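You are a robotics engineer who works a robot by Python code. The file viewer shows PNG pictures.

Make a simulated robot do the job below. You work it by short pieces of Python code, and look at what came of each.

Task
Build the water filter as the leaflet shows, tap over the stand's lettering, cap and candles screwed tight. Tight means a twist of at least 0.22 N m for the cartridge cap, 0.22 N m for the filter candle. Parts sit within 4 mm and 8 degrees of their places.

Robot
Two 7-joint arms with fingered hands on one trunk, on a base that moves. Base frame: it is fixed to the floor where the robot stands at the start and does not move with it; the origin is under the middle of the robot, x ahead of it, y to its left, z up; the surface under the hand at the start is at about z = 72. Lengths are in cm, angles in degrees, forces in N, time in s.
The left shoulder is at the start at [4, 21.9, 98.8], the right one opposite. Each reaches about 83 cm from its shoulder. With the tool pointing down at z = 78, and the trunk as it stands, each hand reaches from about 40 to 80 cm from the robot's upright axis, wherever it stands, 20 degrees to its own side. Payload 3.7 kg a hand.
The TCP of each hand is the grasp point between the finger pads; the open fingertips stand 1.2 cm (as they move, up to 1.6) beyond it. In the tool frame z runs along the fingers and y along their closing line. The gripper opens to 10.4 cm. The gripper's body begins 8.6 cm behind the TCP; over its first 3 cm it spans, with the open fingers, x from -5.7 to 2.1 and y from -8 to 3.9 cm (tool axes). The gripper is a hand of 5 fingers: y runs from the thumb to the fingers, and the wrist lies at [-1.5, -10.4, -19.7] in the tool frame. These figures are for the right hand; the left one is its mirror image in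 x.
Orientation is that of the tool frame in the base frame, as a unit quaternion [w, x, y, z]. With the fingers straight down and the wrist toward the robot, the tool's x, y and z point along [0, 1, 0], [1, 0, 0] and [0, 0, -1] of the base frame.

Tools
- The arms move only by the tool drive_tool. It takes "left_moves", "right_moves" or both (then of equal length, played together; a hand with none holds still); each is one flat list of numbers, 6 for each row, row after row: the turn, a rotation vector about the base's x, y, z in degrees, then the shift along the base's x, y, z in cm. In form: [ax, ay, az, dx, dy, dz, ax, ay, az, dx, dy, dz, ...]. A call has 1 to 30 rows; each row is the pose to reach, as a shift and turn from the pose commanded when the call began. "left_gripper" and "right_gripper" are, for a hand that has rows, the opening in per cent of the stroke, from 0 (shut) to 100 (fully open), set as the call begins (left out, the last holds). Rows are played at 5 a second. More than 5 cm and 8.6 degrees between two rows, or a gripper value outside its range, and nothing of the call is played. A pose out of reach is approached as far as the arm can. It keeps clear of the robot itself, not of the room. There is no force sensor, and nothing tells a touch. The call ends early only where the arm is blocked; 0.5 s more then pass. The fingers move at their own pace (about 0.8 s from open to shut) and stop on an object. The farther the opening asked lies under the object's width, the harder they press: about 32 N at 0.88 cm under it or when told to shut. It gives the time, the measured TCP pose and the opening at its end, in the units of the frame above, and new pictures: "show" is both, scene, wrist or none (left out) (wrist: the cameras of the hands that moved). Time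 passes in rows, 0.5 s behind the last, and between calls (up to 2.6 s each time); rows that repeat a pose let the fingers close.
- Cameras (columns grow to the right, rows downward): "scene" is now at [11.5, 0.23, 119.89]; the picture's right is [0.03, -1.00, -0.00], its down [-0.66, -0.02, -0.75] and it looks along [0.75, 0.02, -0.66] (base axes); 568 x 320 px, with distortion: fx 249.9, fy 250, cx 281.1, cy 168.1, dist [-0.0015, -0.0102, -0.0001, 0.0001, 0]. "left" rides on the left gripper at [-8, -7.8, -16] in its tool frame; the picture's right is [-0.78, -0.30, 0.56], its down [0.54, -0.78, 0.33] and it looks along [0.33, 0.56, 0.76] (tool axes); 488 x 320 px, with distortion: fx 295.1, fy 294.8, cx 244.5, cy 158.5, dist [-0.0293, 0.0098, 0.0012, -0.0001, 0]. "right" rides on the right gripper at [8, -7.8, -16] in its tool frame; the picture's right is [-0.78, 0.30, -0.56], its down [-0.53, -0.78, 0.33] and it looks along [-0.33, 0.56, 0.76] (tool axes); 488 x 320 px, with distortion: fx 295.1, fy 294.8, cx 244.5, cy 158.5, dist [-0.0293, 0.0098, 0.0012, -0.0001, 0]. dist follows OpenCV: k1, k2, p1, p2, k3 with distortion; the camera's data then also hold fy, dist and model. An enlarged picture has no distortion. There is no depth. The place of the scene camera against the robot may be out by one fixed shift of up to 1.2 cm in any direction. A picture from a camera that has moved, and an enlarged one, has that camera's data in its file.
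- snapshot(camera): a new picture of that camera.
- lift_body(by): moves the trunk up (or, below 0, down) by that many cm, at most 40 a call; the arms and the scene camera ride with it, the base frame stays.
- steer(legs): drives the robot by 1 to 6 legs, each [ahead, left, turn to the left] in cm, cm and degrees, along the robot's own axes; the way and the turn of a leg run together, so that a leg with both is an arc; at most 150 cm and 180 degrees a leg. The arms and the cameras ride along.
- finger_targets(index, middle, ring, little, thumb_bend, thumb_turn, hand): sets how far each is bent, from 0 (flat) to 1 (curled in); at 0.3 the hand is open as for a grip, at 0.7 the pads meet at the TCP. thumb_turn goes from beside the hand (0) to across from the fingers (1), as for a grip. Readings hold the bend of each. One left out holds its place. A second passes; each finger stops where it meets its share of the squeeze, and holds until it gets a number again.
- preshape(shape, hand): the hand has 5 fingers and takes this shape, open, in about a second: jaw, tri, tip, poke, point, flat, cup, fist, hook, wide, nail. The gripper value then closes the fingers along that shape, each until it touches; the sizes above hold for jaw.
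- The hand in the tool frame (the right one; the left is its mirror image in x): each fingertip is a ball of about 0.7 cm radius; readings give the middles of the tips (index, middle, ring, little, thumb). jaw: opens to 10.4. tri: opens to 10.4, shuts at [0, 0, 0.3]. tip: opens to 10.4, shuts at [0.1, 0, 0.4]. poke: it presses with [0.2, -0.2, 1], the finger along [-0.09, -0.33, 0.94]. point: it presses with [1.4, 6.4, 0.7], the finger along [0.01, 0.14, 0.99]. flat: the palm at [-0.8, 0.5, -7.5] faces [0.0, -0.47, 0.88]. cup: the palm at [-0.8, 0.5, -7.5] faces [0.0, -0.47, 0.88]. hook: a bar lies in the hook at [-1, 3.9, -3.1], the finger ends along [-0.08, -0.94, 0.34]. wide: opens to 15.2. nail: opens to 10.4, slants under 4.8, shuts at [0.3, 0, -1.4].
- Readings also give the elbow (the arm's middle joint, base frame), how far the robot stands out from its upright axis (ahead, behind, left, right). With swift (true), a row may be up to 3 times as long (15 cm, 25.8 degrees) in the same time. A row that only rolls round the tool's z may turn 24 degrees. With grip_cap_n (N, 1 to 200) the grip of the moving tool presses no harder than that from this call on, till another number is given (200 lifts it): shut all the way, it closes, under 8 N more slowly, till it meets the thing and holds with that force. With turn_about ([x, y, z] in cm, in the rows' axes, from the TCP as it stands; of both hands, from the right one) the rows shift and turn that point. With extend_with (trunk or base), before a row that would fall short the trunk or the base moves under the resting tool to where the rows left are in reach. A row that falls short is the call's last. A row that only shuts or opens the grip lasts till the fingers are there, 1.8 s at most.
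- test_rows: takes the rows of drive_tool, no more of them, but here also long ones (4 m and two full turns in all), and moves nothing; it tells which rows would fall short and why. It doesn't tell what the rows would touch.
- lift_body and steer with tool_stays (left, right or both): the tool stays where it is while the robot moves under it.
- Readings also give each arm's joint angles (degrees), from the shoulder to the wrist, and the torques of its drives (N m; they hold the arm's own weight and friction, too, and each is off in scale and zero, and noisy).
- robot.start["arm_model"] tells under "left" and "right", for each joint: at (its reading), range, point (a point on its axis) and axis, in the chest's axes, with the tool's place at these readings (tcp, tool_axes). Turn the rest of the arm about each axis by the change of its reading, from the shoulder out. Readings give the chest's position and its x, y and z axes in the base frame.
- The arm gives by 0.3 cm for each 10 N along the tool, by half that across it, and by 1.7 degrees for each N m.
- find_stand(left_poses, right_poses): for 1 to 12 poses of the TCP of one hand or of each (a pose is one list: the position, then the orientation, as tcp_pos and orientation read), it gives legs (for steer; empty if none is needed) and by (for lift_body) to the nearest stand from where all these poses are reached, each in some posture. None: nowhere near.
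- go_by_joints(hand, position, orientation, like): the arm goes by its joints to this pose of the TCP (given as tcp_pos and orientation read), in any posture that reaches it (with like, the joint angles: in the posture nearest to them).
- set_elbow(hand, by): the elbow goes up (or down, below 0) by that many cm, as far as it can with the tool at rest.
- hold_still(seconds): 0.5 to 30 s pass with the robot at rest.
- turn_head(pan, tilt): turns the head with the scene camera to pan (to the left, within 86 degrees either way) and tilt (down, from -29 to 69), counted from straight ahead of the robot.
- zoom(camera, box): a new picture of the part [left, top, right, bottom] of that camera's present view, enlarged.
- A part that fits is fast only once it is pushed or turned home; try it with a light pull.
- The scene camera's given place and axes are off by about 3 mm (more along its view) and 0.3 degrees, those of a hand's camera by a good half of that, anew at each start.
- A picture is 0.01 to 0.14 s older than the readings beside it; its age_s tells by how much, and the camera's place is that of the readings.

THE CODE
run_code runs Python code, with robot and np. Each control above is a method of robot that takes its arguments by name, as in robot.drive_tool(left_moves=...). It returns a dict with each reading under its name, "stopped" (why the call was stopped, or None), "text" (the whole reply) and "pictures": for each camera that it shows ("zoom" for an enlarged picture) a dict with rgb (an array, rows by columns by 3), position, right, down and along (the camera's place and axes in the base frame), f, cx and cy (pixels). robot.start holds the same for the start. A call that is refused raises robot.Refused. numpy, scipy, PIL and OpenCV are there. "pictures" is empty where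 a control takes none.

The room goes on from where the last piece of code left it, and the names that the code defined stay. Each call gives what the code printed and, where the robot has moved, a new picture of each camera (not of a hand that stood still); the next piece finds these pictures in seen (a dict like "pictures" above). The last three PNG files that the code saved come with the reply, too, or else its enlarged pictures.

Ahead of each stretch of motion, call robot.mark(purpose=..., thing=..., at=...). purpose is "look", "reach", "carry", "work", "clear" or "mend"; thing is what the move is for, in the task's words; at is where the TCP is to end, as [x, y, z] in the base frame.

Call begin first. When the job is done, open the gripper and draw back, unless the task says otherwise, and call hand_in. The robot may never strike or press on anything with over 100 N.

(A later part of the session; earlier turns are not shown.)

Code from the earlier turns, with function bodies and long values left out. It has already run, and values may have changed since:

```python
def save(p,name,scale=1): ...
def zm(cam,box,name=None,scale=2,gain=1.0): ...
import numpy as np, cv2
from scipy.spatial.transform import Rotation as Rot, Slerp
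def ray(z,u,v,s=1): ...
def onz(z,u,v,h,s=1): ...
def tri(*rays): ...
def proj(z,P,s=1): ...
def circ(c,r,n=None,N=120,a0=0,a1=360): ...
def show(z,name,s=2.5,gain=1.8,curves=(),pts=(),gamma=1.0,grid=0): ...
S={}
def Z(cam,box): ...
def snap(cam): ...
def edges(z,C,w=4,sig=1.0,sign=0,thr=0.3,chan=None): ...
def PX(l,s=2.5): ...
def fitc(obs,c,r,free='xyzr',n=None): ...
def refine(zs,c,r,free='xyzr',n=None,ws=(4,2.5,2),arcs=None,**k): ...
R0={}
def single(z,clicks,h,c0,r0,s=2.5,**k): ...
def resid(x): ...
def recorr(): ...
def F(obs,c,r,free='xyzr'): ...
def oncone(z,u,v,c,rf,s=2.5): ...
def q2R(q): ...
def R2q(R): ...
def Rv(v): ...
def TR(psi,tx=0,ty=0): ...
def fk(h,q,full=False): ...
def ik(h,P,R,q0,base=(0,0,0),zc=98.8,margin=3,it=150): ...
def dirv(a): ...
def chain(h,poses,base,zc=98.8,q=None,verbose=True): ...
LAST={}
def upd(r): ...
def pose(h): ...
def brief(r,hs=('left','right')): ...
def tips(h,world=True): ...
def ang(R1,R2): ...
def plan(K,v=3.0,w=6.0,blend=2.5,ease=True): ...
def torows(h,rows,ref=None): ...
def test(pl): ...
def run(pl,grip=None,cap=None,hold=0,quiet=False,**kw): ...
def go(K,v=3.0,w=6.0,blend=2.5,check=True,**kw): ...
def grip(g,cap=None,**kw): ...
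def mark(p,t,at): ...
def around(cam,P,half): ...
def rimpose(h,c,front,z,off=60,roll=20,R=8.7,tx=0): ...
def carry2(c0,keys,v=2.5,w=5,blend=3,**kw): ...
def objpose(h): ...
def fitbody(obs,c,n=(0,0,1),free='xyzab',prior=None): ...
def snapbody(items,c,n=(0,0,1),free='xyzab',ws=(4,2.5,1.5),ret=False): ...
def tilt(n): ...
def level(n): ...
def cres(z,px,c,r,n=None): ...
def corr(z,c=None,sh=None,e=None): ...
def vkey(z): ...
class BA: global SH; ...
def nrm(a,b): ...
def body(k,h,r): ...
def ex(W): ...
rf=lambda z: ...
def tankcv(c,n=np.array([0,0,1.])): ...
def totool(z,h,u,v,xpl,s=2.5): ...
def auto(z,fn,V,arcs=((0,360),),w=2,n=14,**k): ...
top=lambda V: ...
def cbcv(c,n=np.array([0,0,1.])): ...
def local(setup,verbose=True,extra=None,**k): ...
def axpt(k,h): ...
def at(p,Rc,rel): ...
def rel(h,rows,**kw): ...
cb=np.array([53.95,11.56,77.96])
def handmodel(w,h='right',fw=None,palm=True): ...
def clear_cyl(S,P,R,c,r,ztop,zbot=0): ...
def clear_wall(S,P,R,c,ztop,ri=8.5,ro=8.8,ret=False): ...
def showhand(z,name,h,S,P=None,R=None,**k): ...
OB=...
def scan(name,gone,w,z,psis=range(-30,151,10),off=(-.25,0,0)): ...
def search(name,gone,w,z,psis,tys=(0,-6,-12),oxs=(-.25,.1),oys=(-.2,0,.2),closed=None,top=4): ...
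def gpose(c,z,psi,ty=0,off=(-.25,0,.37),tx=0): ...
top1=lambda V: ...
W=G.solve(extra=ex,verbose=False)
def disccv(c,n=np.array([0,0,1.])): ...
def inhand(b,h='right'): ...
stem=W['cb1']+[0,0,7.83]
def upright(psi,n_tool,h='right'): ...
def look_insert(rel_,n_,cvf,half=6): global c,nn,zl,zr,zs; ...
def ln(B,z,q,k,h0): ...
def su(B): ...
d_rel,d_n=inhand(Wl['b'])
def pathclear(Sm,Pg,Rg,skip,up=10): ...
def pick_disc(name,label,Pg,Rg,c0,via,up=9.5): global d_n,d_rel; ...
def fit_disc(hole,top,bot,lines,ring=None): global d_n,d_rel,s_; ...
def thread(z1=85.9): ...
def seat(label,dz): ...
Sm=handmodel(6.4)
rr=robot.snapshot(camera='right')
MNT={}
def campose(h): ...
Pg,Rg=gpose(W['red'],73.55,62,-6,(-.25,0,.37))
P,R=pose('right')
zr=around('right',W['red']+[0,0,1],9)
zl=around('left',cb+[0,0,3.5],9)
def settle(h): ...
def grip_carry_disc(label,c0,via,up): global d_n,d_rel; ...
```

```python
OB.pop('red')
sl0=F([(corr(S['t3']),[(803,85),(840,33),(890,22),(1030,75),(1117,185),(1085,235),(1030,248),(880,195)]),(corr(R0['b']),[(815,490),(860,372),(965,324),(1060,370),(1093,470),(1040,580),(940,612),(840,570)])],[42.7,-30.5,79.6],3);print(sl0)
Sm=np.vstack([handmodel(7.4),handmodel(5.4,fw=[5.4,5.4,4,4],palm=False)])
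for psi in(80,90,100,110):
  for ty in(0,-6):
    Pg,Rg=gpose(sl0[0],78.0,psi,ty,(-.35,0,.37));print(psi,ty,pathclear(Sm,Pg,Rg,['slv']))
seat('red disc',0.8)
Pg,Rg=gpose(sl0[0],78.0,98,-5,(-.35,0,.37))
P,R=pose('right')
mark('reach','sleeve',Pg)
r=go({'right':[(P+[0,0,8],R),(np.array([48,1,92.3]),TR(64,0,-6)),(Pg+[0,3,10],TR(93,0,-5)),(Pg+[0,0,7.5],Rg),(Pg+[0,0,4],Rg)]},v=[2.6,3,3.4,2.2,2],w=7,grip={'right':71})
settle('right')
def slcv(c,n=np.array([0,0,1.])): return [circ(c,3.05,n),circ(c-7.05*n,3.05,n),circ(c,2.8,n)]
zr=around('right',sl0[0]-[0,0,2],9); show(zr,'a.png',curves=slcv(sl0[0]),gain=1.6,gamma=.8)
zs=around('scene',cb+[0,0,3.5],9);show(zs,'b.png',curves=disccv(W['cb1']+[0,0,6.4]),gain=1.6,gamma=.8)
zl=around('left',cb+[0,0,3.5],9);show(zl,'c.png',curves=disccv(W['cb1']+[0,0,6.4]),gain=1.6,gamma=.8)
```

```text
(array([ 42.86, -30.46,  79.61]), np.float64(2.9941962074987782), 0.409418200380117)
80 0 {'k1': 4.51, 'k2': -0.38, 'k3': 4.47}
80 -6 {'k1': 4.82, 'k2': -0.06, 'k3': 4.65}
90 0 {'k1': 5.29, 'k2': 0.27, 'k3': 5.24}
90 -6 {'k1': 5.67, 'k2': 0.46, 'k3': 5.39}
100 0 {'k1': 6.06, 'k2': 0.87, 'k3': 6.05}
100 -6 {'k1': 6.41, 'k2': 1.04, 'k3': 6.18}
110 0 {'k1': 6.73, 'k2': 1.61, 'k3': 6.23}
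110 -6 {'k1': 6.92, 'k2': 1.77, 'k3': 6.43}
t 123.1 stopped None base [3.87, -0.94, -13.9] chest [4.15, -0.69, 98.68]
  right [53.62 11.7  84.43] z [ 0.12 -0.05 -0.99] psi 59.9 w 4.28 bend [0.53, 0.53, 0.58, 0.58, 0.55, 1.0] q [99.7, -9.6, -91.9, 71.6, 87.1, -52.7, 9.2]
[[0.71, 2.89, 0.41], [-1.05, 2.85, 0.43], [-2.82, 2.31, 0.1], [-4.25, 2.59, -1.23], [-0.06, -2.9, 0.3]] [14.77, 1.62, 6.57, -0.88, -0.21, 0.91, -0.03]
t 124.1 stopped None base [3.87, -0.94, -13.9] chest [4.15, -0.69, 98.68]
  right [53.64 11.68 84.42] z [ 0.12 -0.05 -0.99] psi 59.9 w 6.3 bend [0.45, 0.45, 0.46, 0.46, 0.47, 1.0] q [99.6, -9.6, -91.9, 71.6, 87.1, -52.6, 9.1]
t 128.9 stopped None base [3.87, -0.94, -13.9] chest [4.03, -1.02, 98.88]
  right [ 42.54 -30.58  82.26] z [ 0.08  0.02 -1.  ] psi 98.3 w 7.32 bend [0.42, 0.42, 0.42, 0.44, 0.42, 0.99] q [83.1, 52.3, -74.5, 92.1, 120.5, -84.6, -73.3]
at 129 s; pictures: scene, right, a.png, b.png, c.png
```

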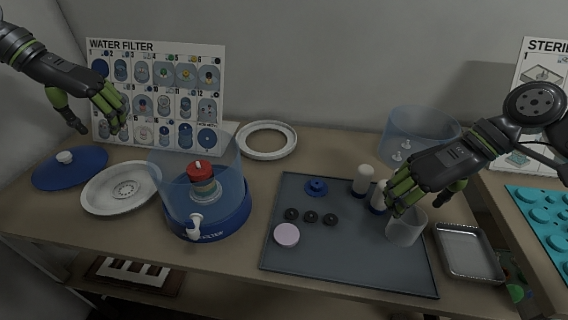

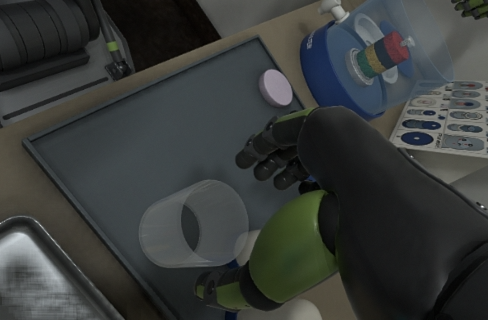

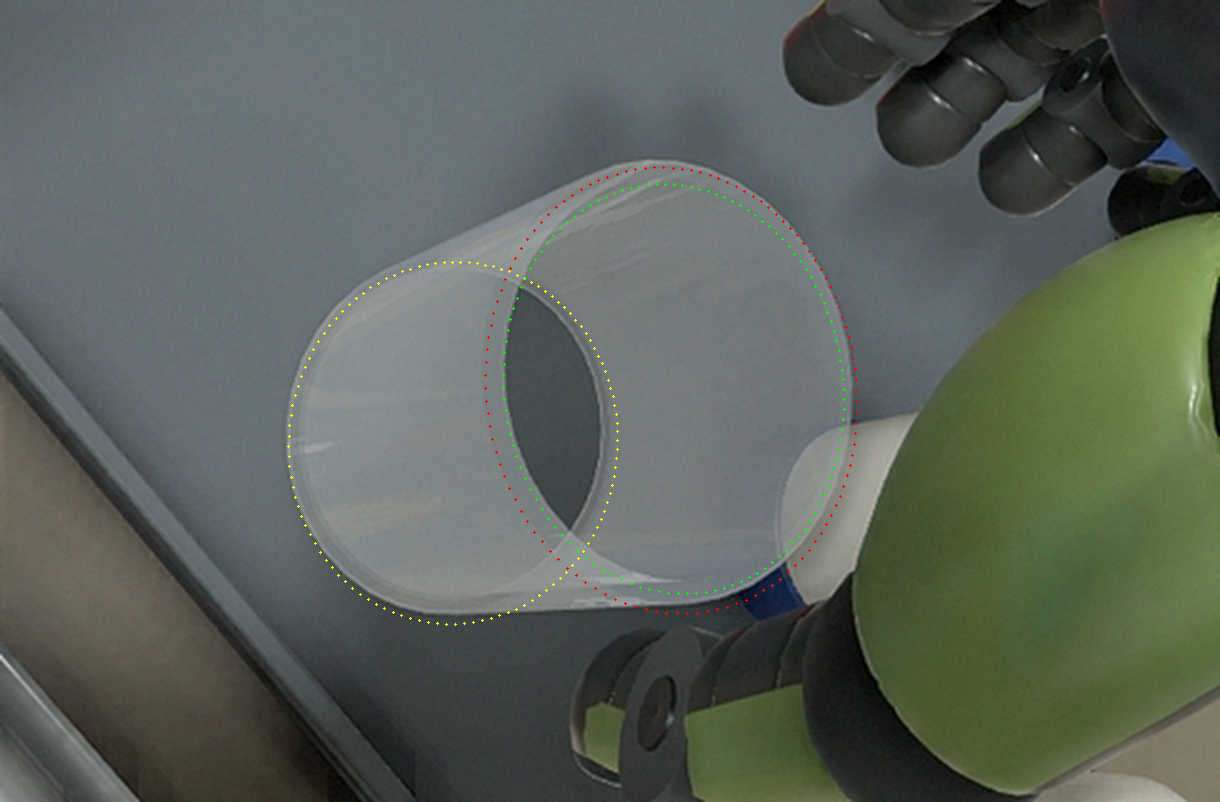

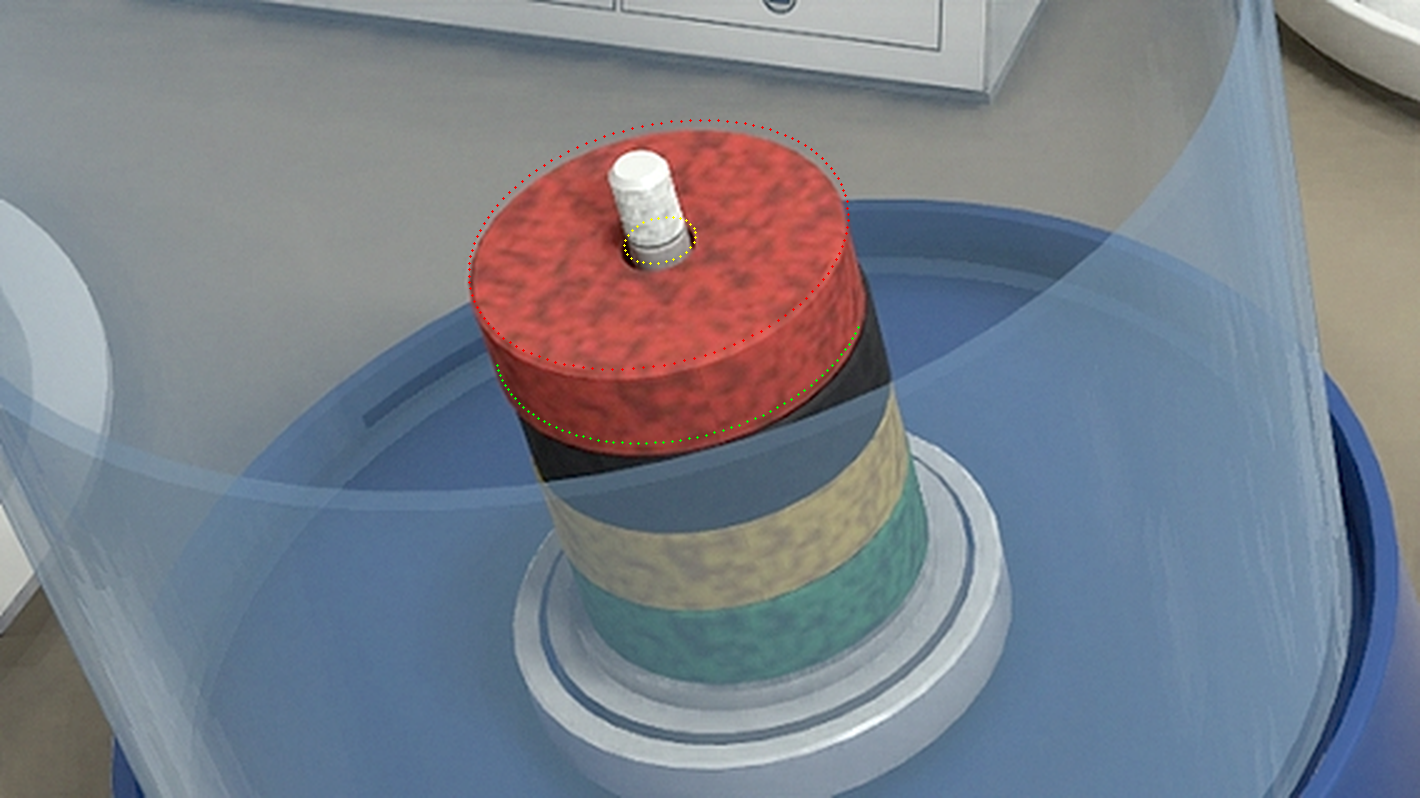

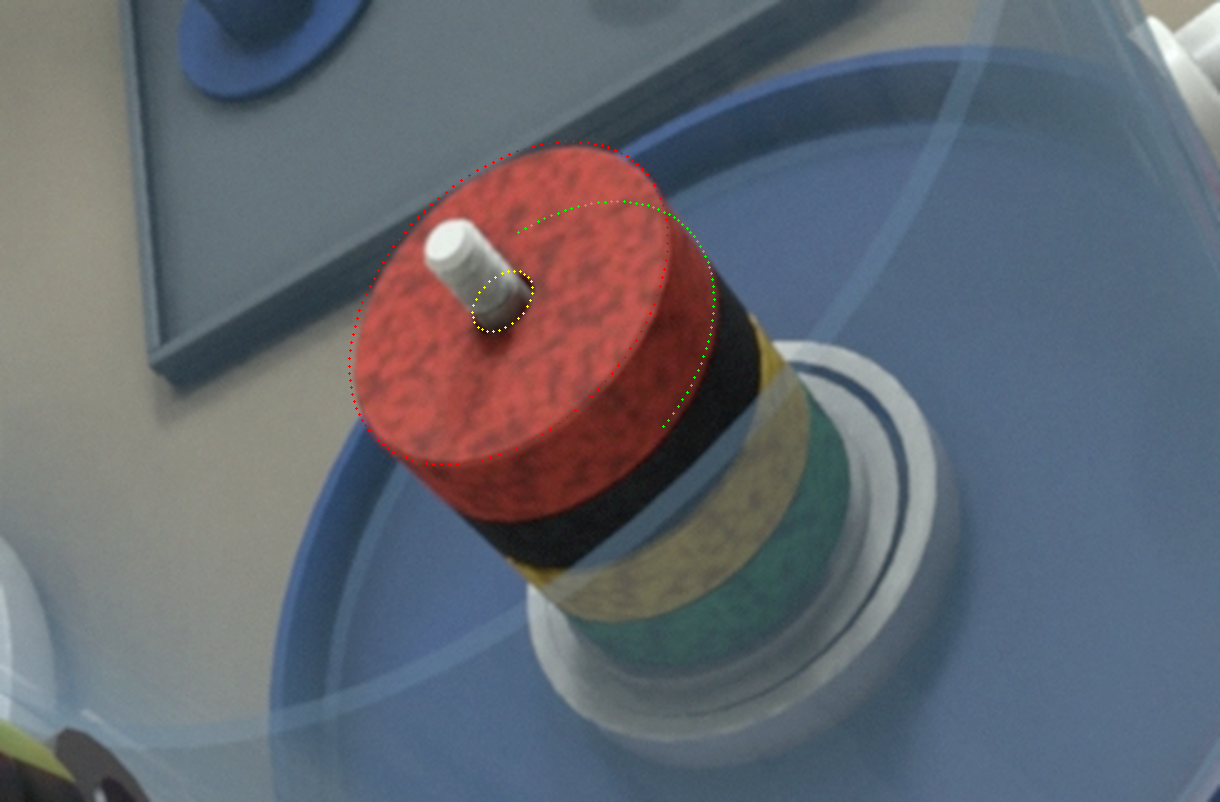

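```python
def su(B):
    B.var('b',sl0[0]);B.var('R',3.02);B.var('ri',2.8);B.var('h',-7.05)
    B.ci(zr,[(580,178),(655,159),(745,190),(815,270),(853,400),(825,525),(760,590),(690,604)],body('b',0,'R'))
    B.ci(zr,[(505,380),(520,290),(530,475),(568,528)],body('b',0,'ri'))
    B.ci(zr,[(286,440),(315,335),(380,274),(320,548),(400,607),(450,615)],body('b','h','R'))
    B.ci(zr,[(525,290),(580,340),(603,425),(575,525)],body('b','h','ri'))
    B.ci(S['t3'],[(803,85),(840,33),(890,22),(1030,75),(1117,185),(1085,235),(1030,248),(880,195)],body('b',0,'R'))
    B.ci(S['t3'],[(692,270),(730,355),(800,415),(890,438),(945,425)],body('b','h','R'))
B,Wl=local(su); SL=Wl['b'].copy(); slR,slri,slh=Wl['R'][0],Wl['ri'][0],-Wl['h'][0]
def slcv(c,n=np.array([0,0,1.])): return [circ(c,slR,n),circ(c-slh*n,slR,n),circ(c,slri,n)]
Pg,Rg=gpose(SL,78.0,98,-5,(-.4,0,.37))
go({'right':[(Pg+[0,0,2.6],Rg),(Pg,Rg)]},v=1.1,blend=1.5)
grip({'right':43},cap=10); print(LAST['right_fingertips'])
assert 4.7<LAST['right_gripper_width']<6.1
P,R=pose('right'); d_rel=R.T@(SL-P); d_n=R.T@np.array([0,0,1.]);print('rel',d_rel)
Rc=upright(60,d_n)
K=[(P+[0,0,2],R),(P+[-1,0.5,11],R),at([45,-12,96],upright(80,d_n),d_rel),at([49,0,98.5],upright(64,d_n),d_rel),at([stem[0],stem[1],98.5],Rc,d_rel),at([stem[0],stem[1],96.5],Rc,d_rel),at([stem[0],stem[1],93],Rc,d_rel)]
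mark('carry','sleeve',K[-1][0]-[0,0,8])
go({'right':K},v=[1.2,2.5,3.2,3.2,2.6,1.8,1.2]);print(LAST['right_fingertips'])
P,R=pose('right'); c=P+R@d_rel; nn=R@d_n; print(c,tilt(nn))
zr=around('right',c-[0,0,5],8);zs=around('scene',c-[0,0,5],11);zl=around('left',c-[0,0,6],10)
red_top=np.array([54.0,11.62,84.35]);cv=slcv(c,nn)+[circ(red_top,2.56),circ(stem,.3,N=30)]
show(zr,'a.png',curves=cv,gain=1.6,gamma=.8);show(zs,'b.png',curves=cv,gain=1.6,gamma=.8);show(zl,'c.png',curves=cv,gain=1.6,gamma=.8)
```

```text
cost 38.3 n 47
  b [ 42.74 -30.44  79.74] +- [0.06 0.05 0.09]
  R [3.02] +- [0.01]
  ri [2.74] +- [0.02]
  h [-7.02] +- [0.05]
  worst [('right', '<function body', 1.8), ('scene', '<function body', 1.5), ('right', '<function body', 0.9), ('scene', '<function body', 0.8), ('right', '<function body', 0.4)]
t 130.1 stopped None base [3.87, -0.94, -13.9] chest [4.03, -1.03, 98.88]
  right [ 42.27 -30.55  78.38] z [ 0.09  0.01 -1.  ] psi 97.9 w 7.32 bend [0.42, 0.42, 0.42, 0.44, 0.42, 0.99] q [78.6, 53.3, -75.2, 94.0, 117.4, -80.5, -75.2]
t 131.2 stopped None base [3.87, -0.94, -13.9] chest [4.03, -1.02, 98.88]
  right [ 42.28 -30.54  78.42] z [ 0.09  0.01 -1.  ] psi 97.9 w 5.39 bend [0.49, 0.48, 0.53, 0.53, 0.5, 1.0] q [78.7, 53.3, -75.2, 94.1, 117.5, -80.5, -75.2]
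[[0.58, 3.51, 0.43], [-1.08, 3.46, 0.47], [-2.77, 3.0, 0.01], [-4.32, 3.16, -1.34], [0.06, -3.4, 0.37]]
rel [-0.58  0.03 -1.28]
t 136.9 stopped None base [3.87, -0.94, -13.9] chest [4.07, -0.73, 98.86]
  right [53.76 11.83 91.71] z [ 0.07 -0.05 -1.  ] psi 60.2 w 5.27 bend [0.5, 0.49, 0.54, 0.54, 0.52, 1.0] q [107.2, -11.8, -88.0, 63.4, 99.4, -59.5, 2.0]
[[0.74, 3.41, 0.4], [-1.08, 3.46, 0.47], [-2.82, 2.86, -0.03], [-4.27, 3.09, -1.3], [0.06, -3.53, 0.26]]
[54.18 11.63 93.03] [0.04 0.19]
at 137 s; pictures: scene, right, a.png, b.png, c.png
```

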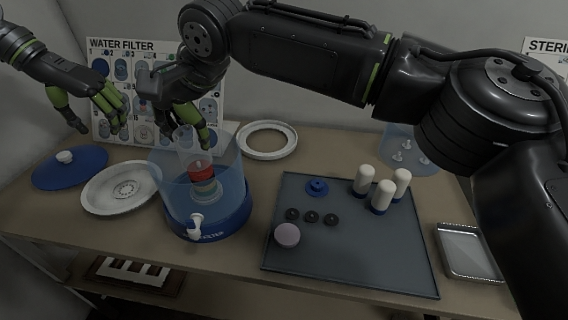

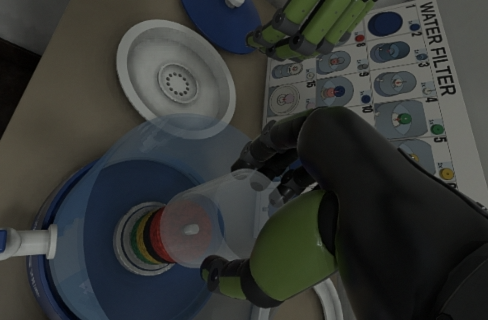

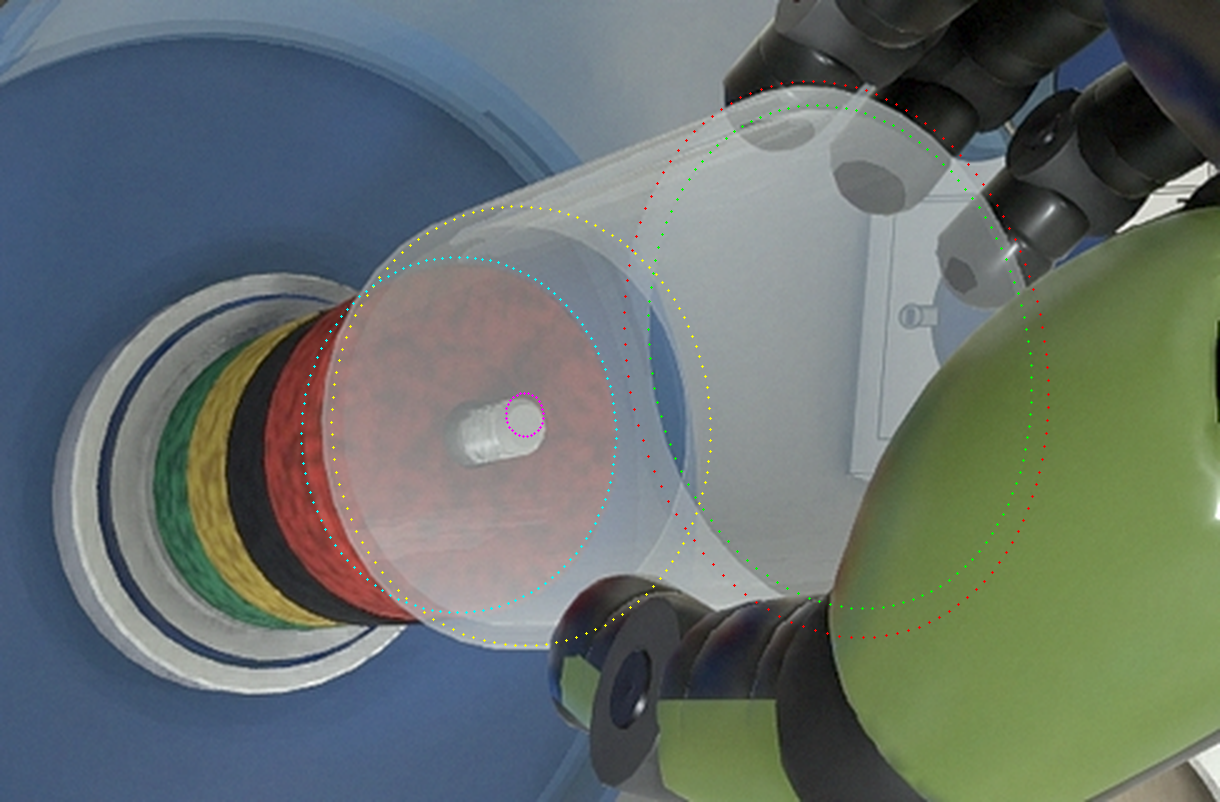

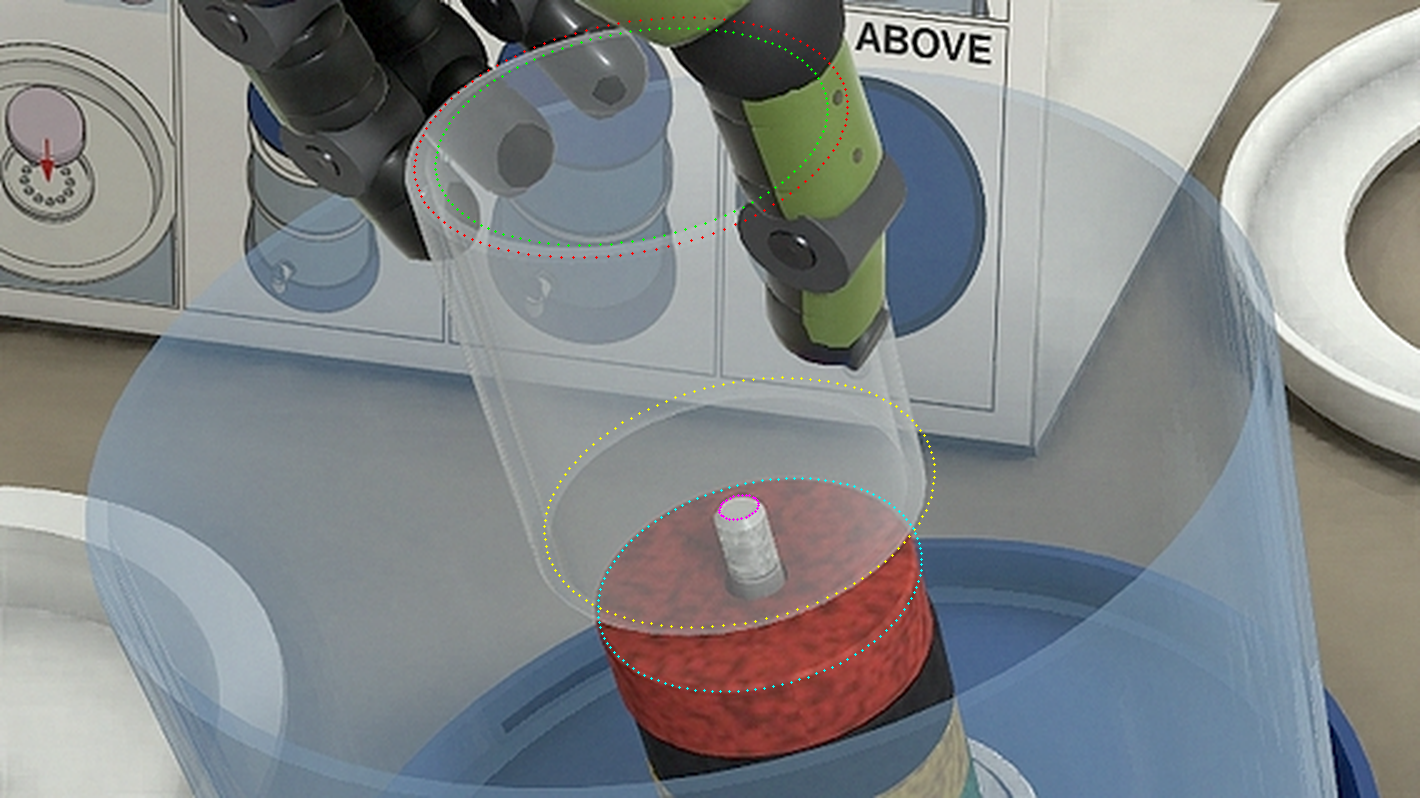

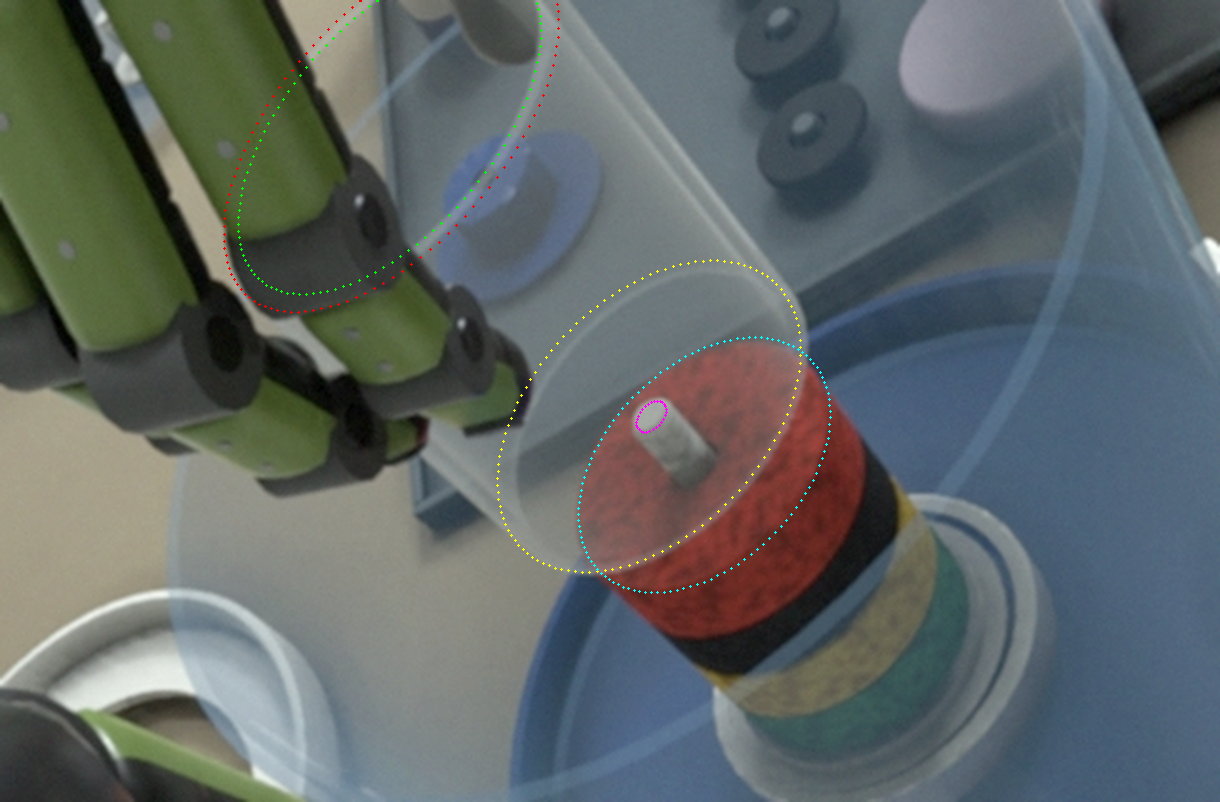

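```python
def su(B):
    B.var('b',list(c)+[0,0]);B.var('s',W['cb1'],[.15,.15,.05]);B.var('t',W['lt2'][:3],.05);B.var('red',red_top);B.var('ri',2.76)
    B.ci(zr,[(740,100),(810,86),(900,115),(975,185),(1020,275)],body('b',0,slR))
    B.ci(zr,[(648,330),(660,410),(700,505),(775,592)],body('b',0,'ri'))
    B.ci(zr,[(321,430),(350,305),(415,235),(350,545),(420,622),(500,649)],body('b',-slh,slR))
    B.ci(zr,[(520,226),(620,270),(685,410),(680,490)],body('b',-slh,'ri'))
    B.ci(zs,[(408,170),(440,108),(520,55),(620,28)],body('b',0,slR))
    B.ci(zs,[(470,222),(580,246),(700,227)],body('b',0,'ri'))
    B.ci(zs,[(545,580),(600,622),(690,635),(800,611),(890,555),(927,490)],body('b',-slh,slR))
    B.ci(zl,[(807,335),(785,425),(720,512),(600,573),(530,550)],body('b',-slh,slR))
    B.ci(zl,[(516,470),(550,380),(700,274),(760,282)],body('b',-slh,'ri'))
    B.ci(zl,[(555,30),(530,130),(480,205),(425,252)],body('b',0,slR))
    for z,q in[(zr,(524,418)),(zs,(739,509)),(zl,(651,415))]:B.pt(z,q,lambda V:V['s']+[0,0,7.83])
    B.ci(zr,[(73,490),(130,345),(280,273),(340,282),(120,628),(250,694),(380,648)],body('t',1.29,3.62))
    B.ci(zl,[(930,494),(1005,520),(1042,600),(1000,735),(716,720)],body('t',1.29,3.62))
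    B.ci(zs,[(598,610),(640,674),(730,692),(860,650),(922,565),(800,478),(670,518)],body('red',0,2.56))
    B.ci(zl,[(579,520),(620,420),(750,338),(828,410),(770,540),(660,592)],body('red',0,2.56))
    B.ci(zr,[(300,440),(330,325),(460,261),(614,430),(460,612),(335,545)],body('red',0,2.56))
B,Wl=local(su)
d_rel,d_n=inhand(Wl['b']);b=Wl['b'];print('bottom',b[:3]-slh*nrm(*b[3:]))
```

```text
cost 67.9 n 106
  b [54.17 11.67 93.03  1.17 -0.08] +- [0.04 0.03 0.03 0.15 0.12]
  s [54.05 11.66 78.09] +- [0.04 0.04 0.03]
  t [53.95 11.63 76.26] +- [0.03 0.03 0.04]
  red [54.   11.65 84.36] +- [0.03 0.03 0.04]
  ri [2.76] +- [0.01]
  worst [('left', '<function body', 1.9), ('right', '<function body', 1.3), ('left', '<function body', 1.2), ('right', '<function body', 1.2), ('scene', '<function body', 1.1)]
in tool [-0.55  0.05 -1.28] [-0.11  0.   -0.99]
bottom [54.03 11.68 86.01]
at 137 s; pictures: none, as the robot has not moved
```

```python
Rc=pose('right')[1];Rc=level(Rc@d_n)@Rc
go({'right':[at([54.04,11.65,92],Rc,d_rel),at([54.04,11.65,89.8],Rc,d_rel)]},v=[.55,.7],blend=1.5);print(LAST['right_fingertips'],LAST['right_joint torques'])
P,R=settle('right'); c=P+R@d_rel; nn=R@d_n; print(c,tilt(nn))
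zr=around('right',c-[0,0,5],8);zs=around('scene',c-[0,0,6],10);zl=around('left',c-[0,0,6],10)
cv=slcv(c,nn)
show(zr,'a.png',curves=cv,gain=1.6,gamma=.8);show(zs,'b.png',curves=cv,gain=1.6,gamma=.8);show(zl,'c.png',curves=cv,gain=1.6,gamma=.8)
```

```text
t 138.6 stopped None base [3.87, -0.94, -13.9] chest [4.07, -0.73, 98.86]
  right [53.54 11.87 88.27] z [ 0.09 -0.05 -0.99] psi 60.1 w 5.27 bend [0.5, 0.49, 0.54, 0.54, 0.52, 1.0] q [104.5, -10.8, -90.6, 67.5, 95.2, -55.8, 5.1]
[[0.74, 3.41, 0.4], [-1.08, 3.46, 0.47], [-2.82, 2.86, -0.03], [-4.27, 3.09, -1.3], [0.06, -3.53, 0.26]] [15.03, 2.44, 6.57, -1.23, -0.12, 0.91, 0.04]
[53.99 11.81 89.83] [0.1  0.02]
at 139 s; pictures: scene, right, a.png, b.png, c.png
```

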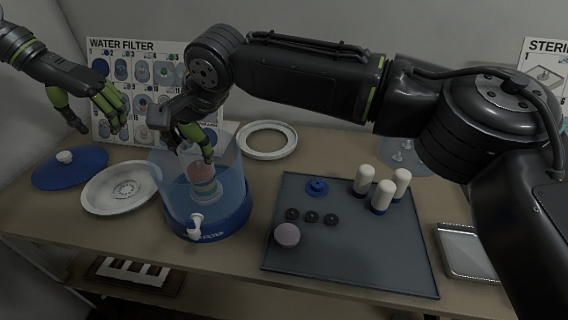

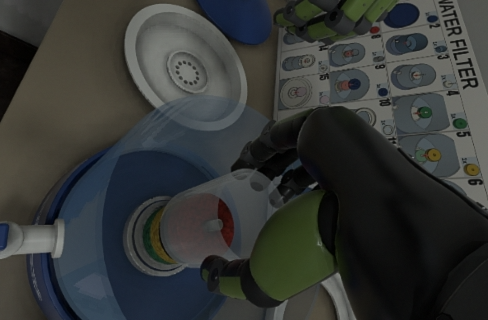

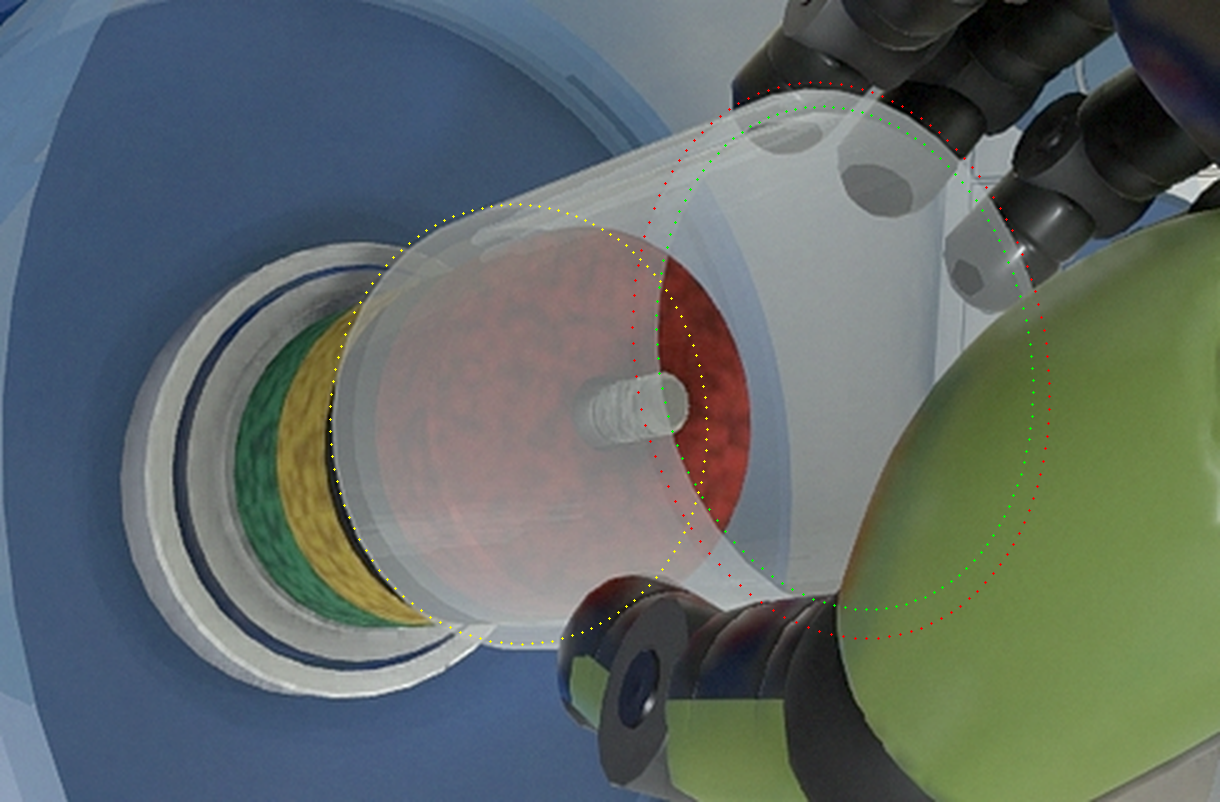

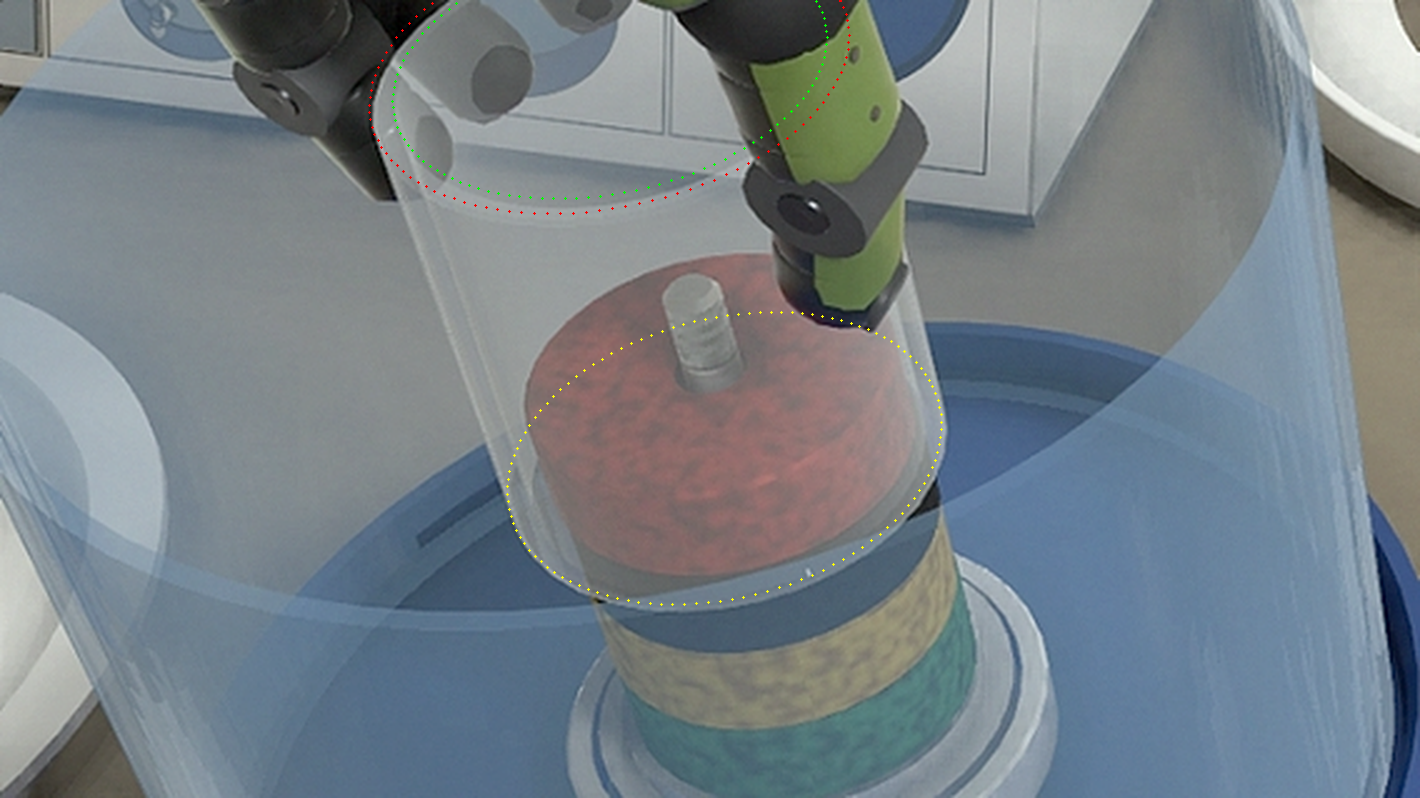

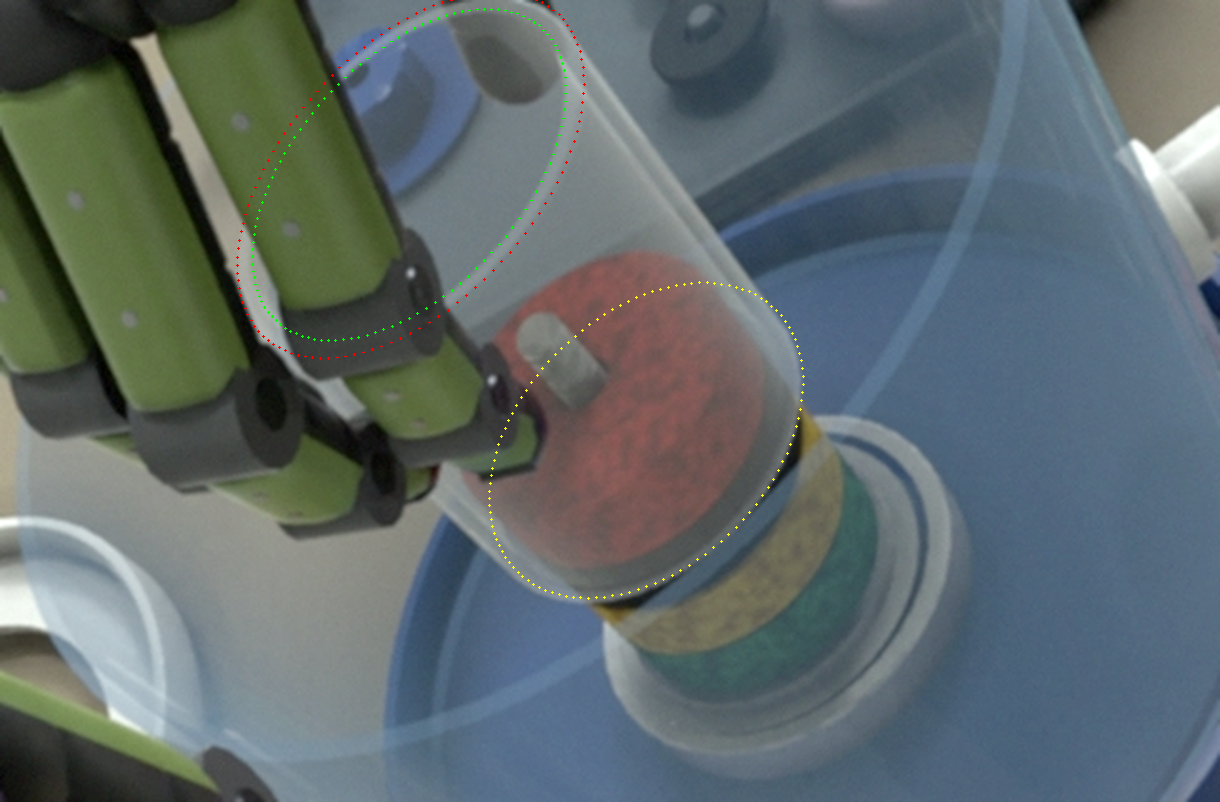

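```python
P,R=pose('right')
go({'right':[(P+[.04,-.08,-3.8],R),(P+[.04,-.08,-5.15],R)]},v=[1.3,.5],blend=2);print(LAST['right_fingertips'],LAST['right_joint torques'])
P,R=settle('right'); c=P+R@d_rel; nn=R@d_n; print(c,tilt(nn))
zr=around('right',c-[0,0,5],8);zs=around('scene',c-[0,0,4],9);zl=around('left',c-[0,0,4],9)
cv=slcv(np.array([54.05,11.65,84.77]))
show(zr,'a.png',curves=cv,gain=1.6,gamma=.8);show(zs,'b.png',curves=cv,gain=1.6,gamma=.8);show(zl,'c.png',curves=cv,gain=1.6,gamma=.8)
```

```text
t 140.4 stopped None base [3.87, -0.94, -13.9] chest [4.19, -0.71, 99.06]
  right [53.63 11.86 83.32] z [ 0.09 -0.05 -0.99] psi 60.1 w 5.27 bend [0.5, 0.49, 0.54, 0.54, 0.52, 1.0] q [98.5, -10.2, -92.7, 70.2, 88.5, -52.6, 7.7]
[[0.74, 3.41, 0.4], [-1.08, 3.46, 0.47], [-2.82, 2.86, -0.03], [-4.27, 3.09, -1.3], [0.06, -3.53, 0.26]] [14.4, 1.4, 6.25, -0.65, -0.13, 0.77, 0.02]
[53.93 11.75 84.67] [0.09 0.03]
at 140 s; pictures: scene, right, a.png, b.png, c.png
```

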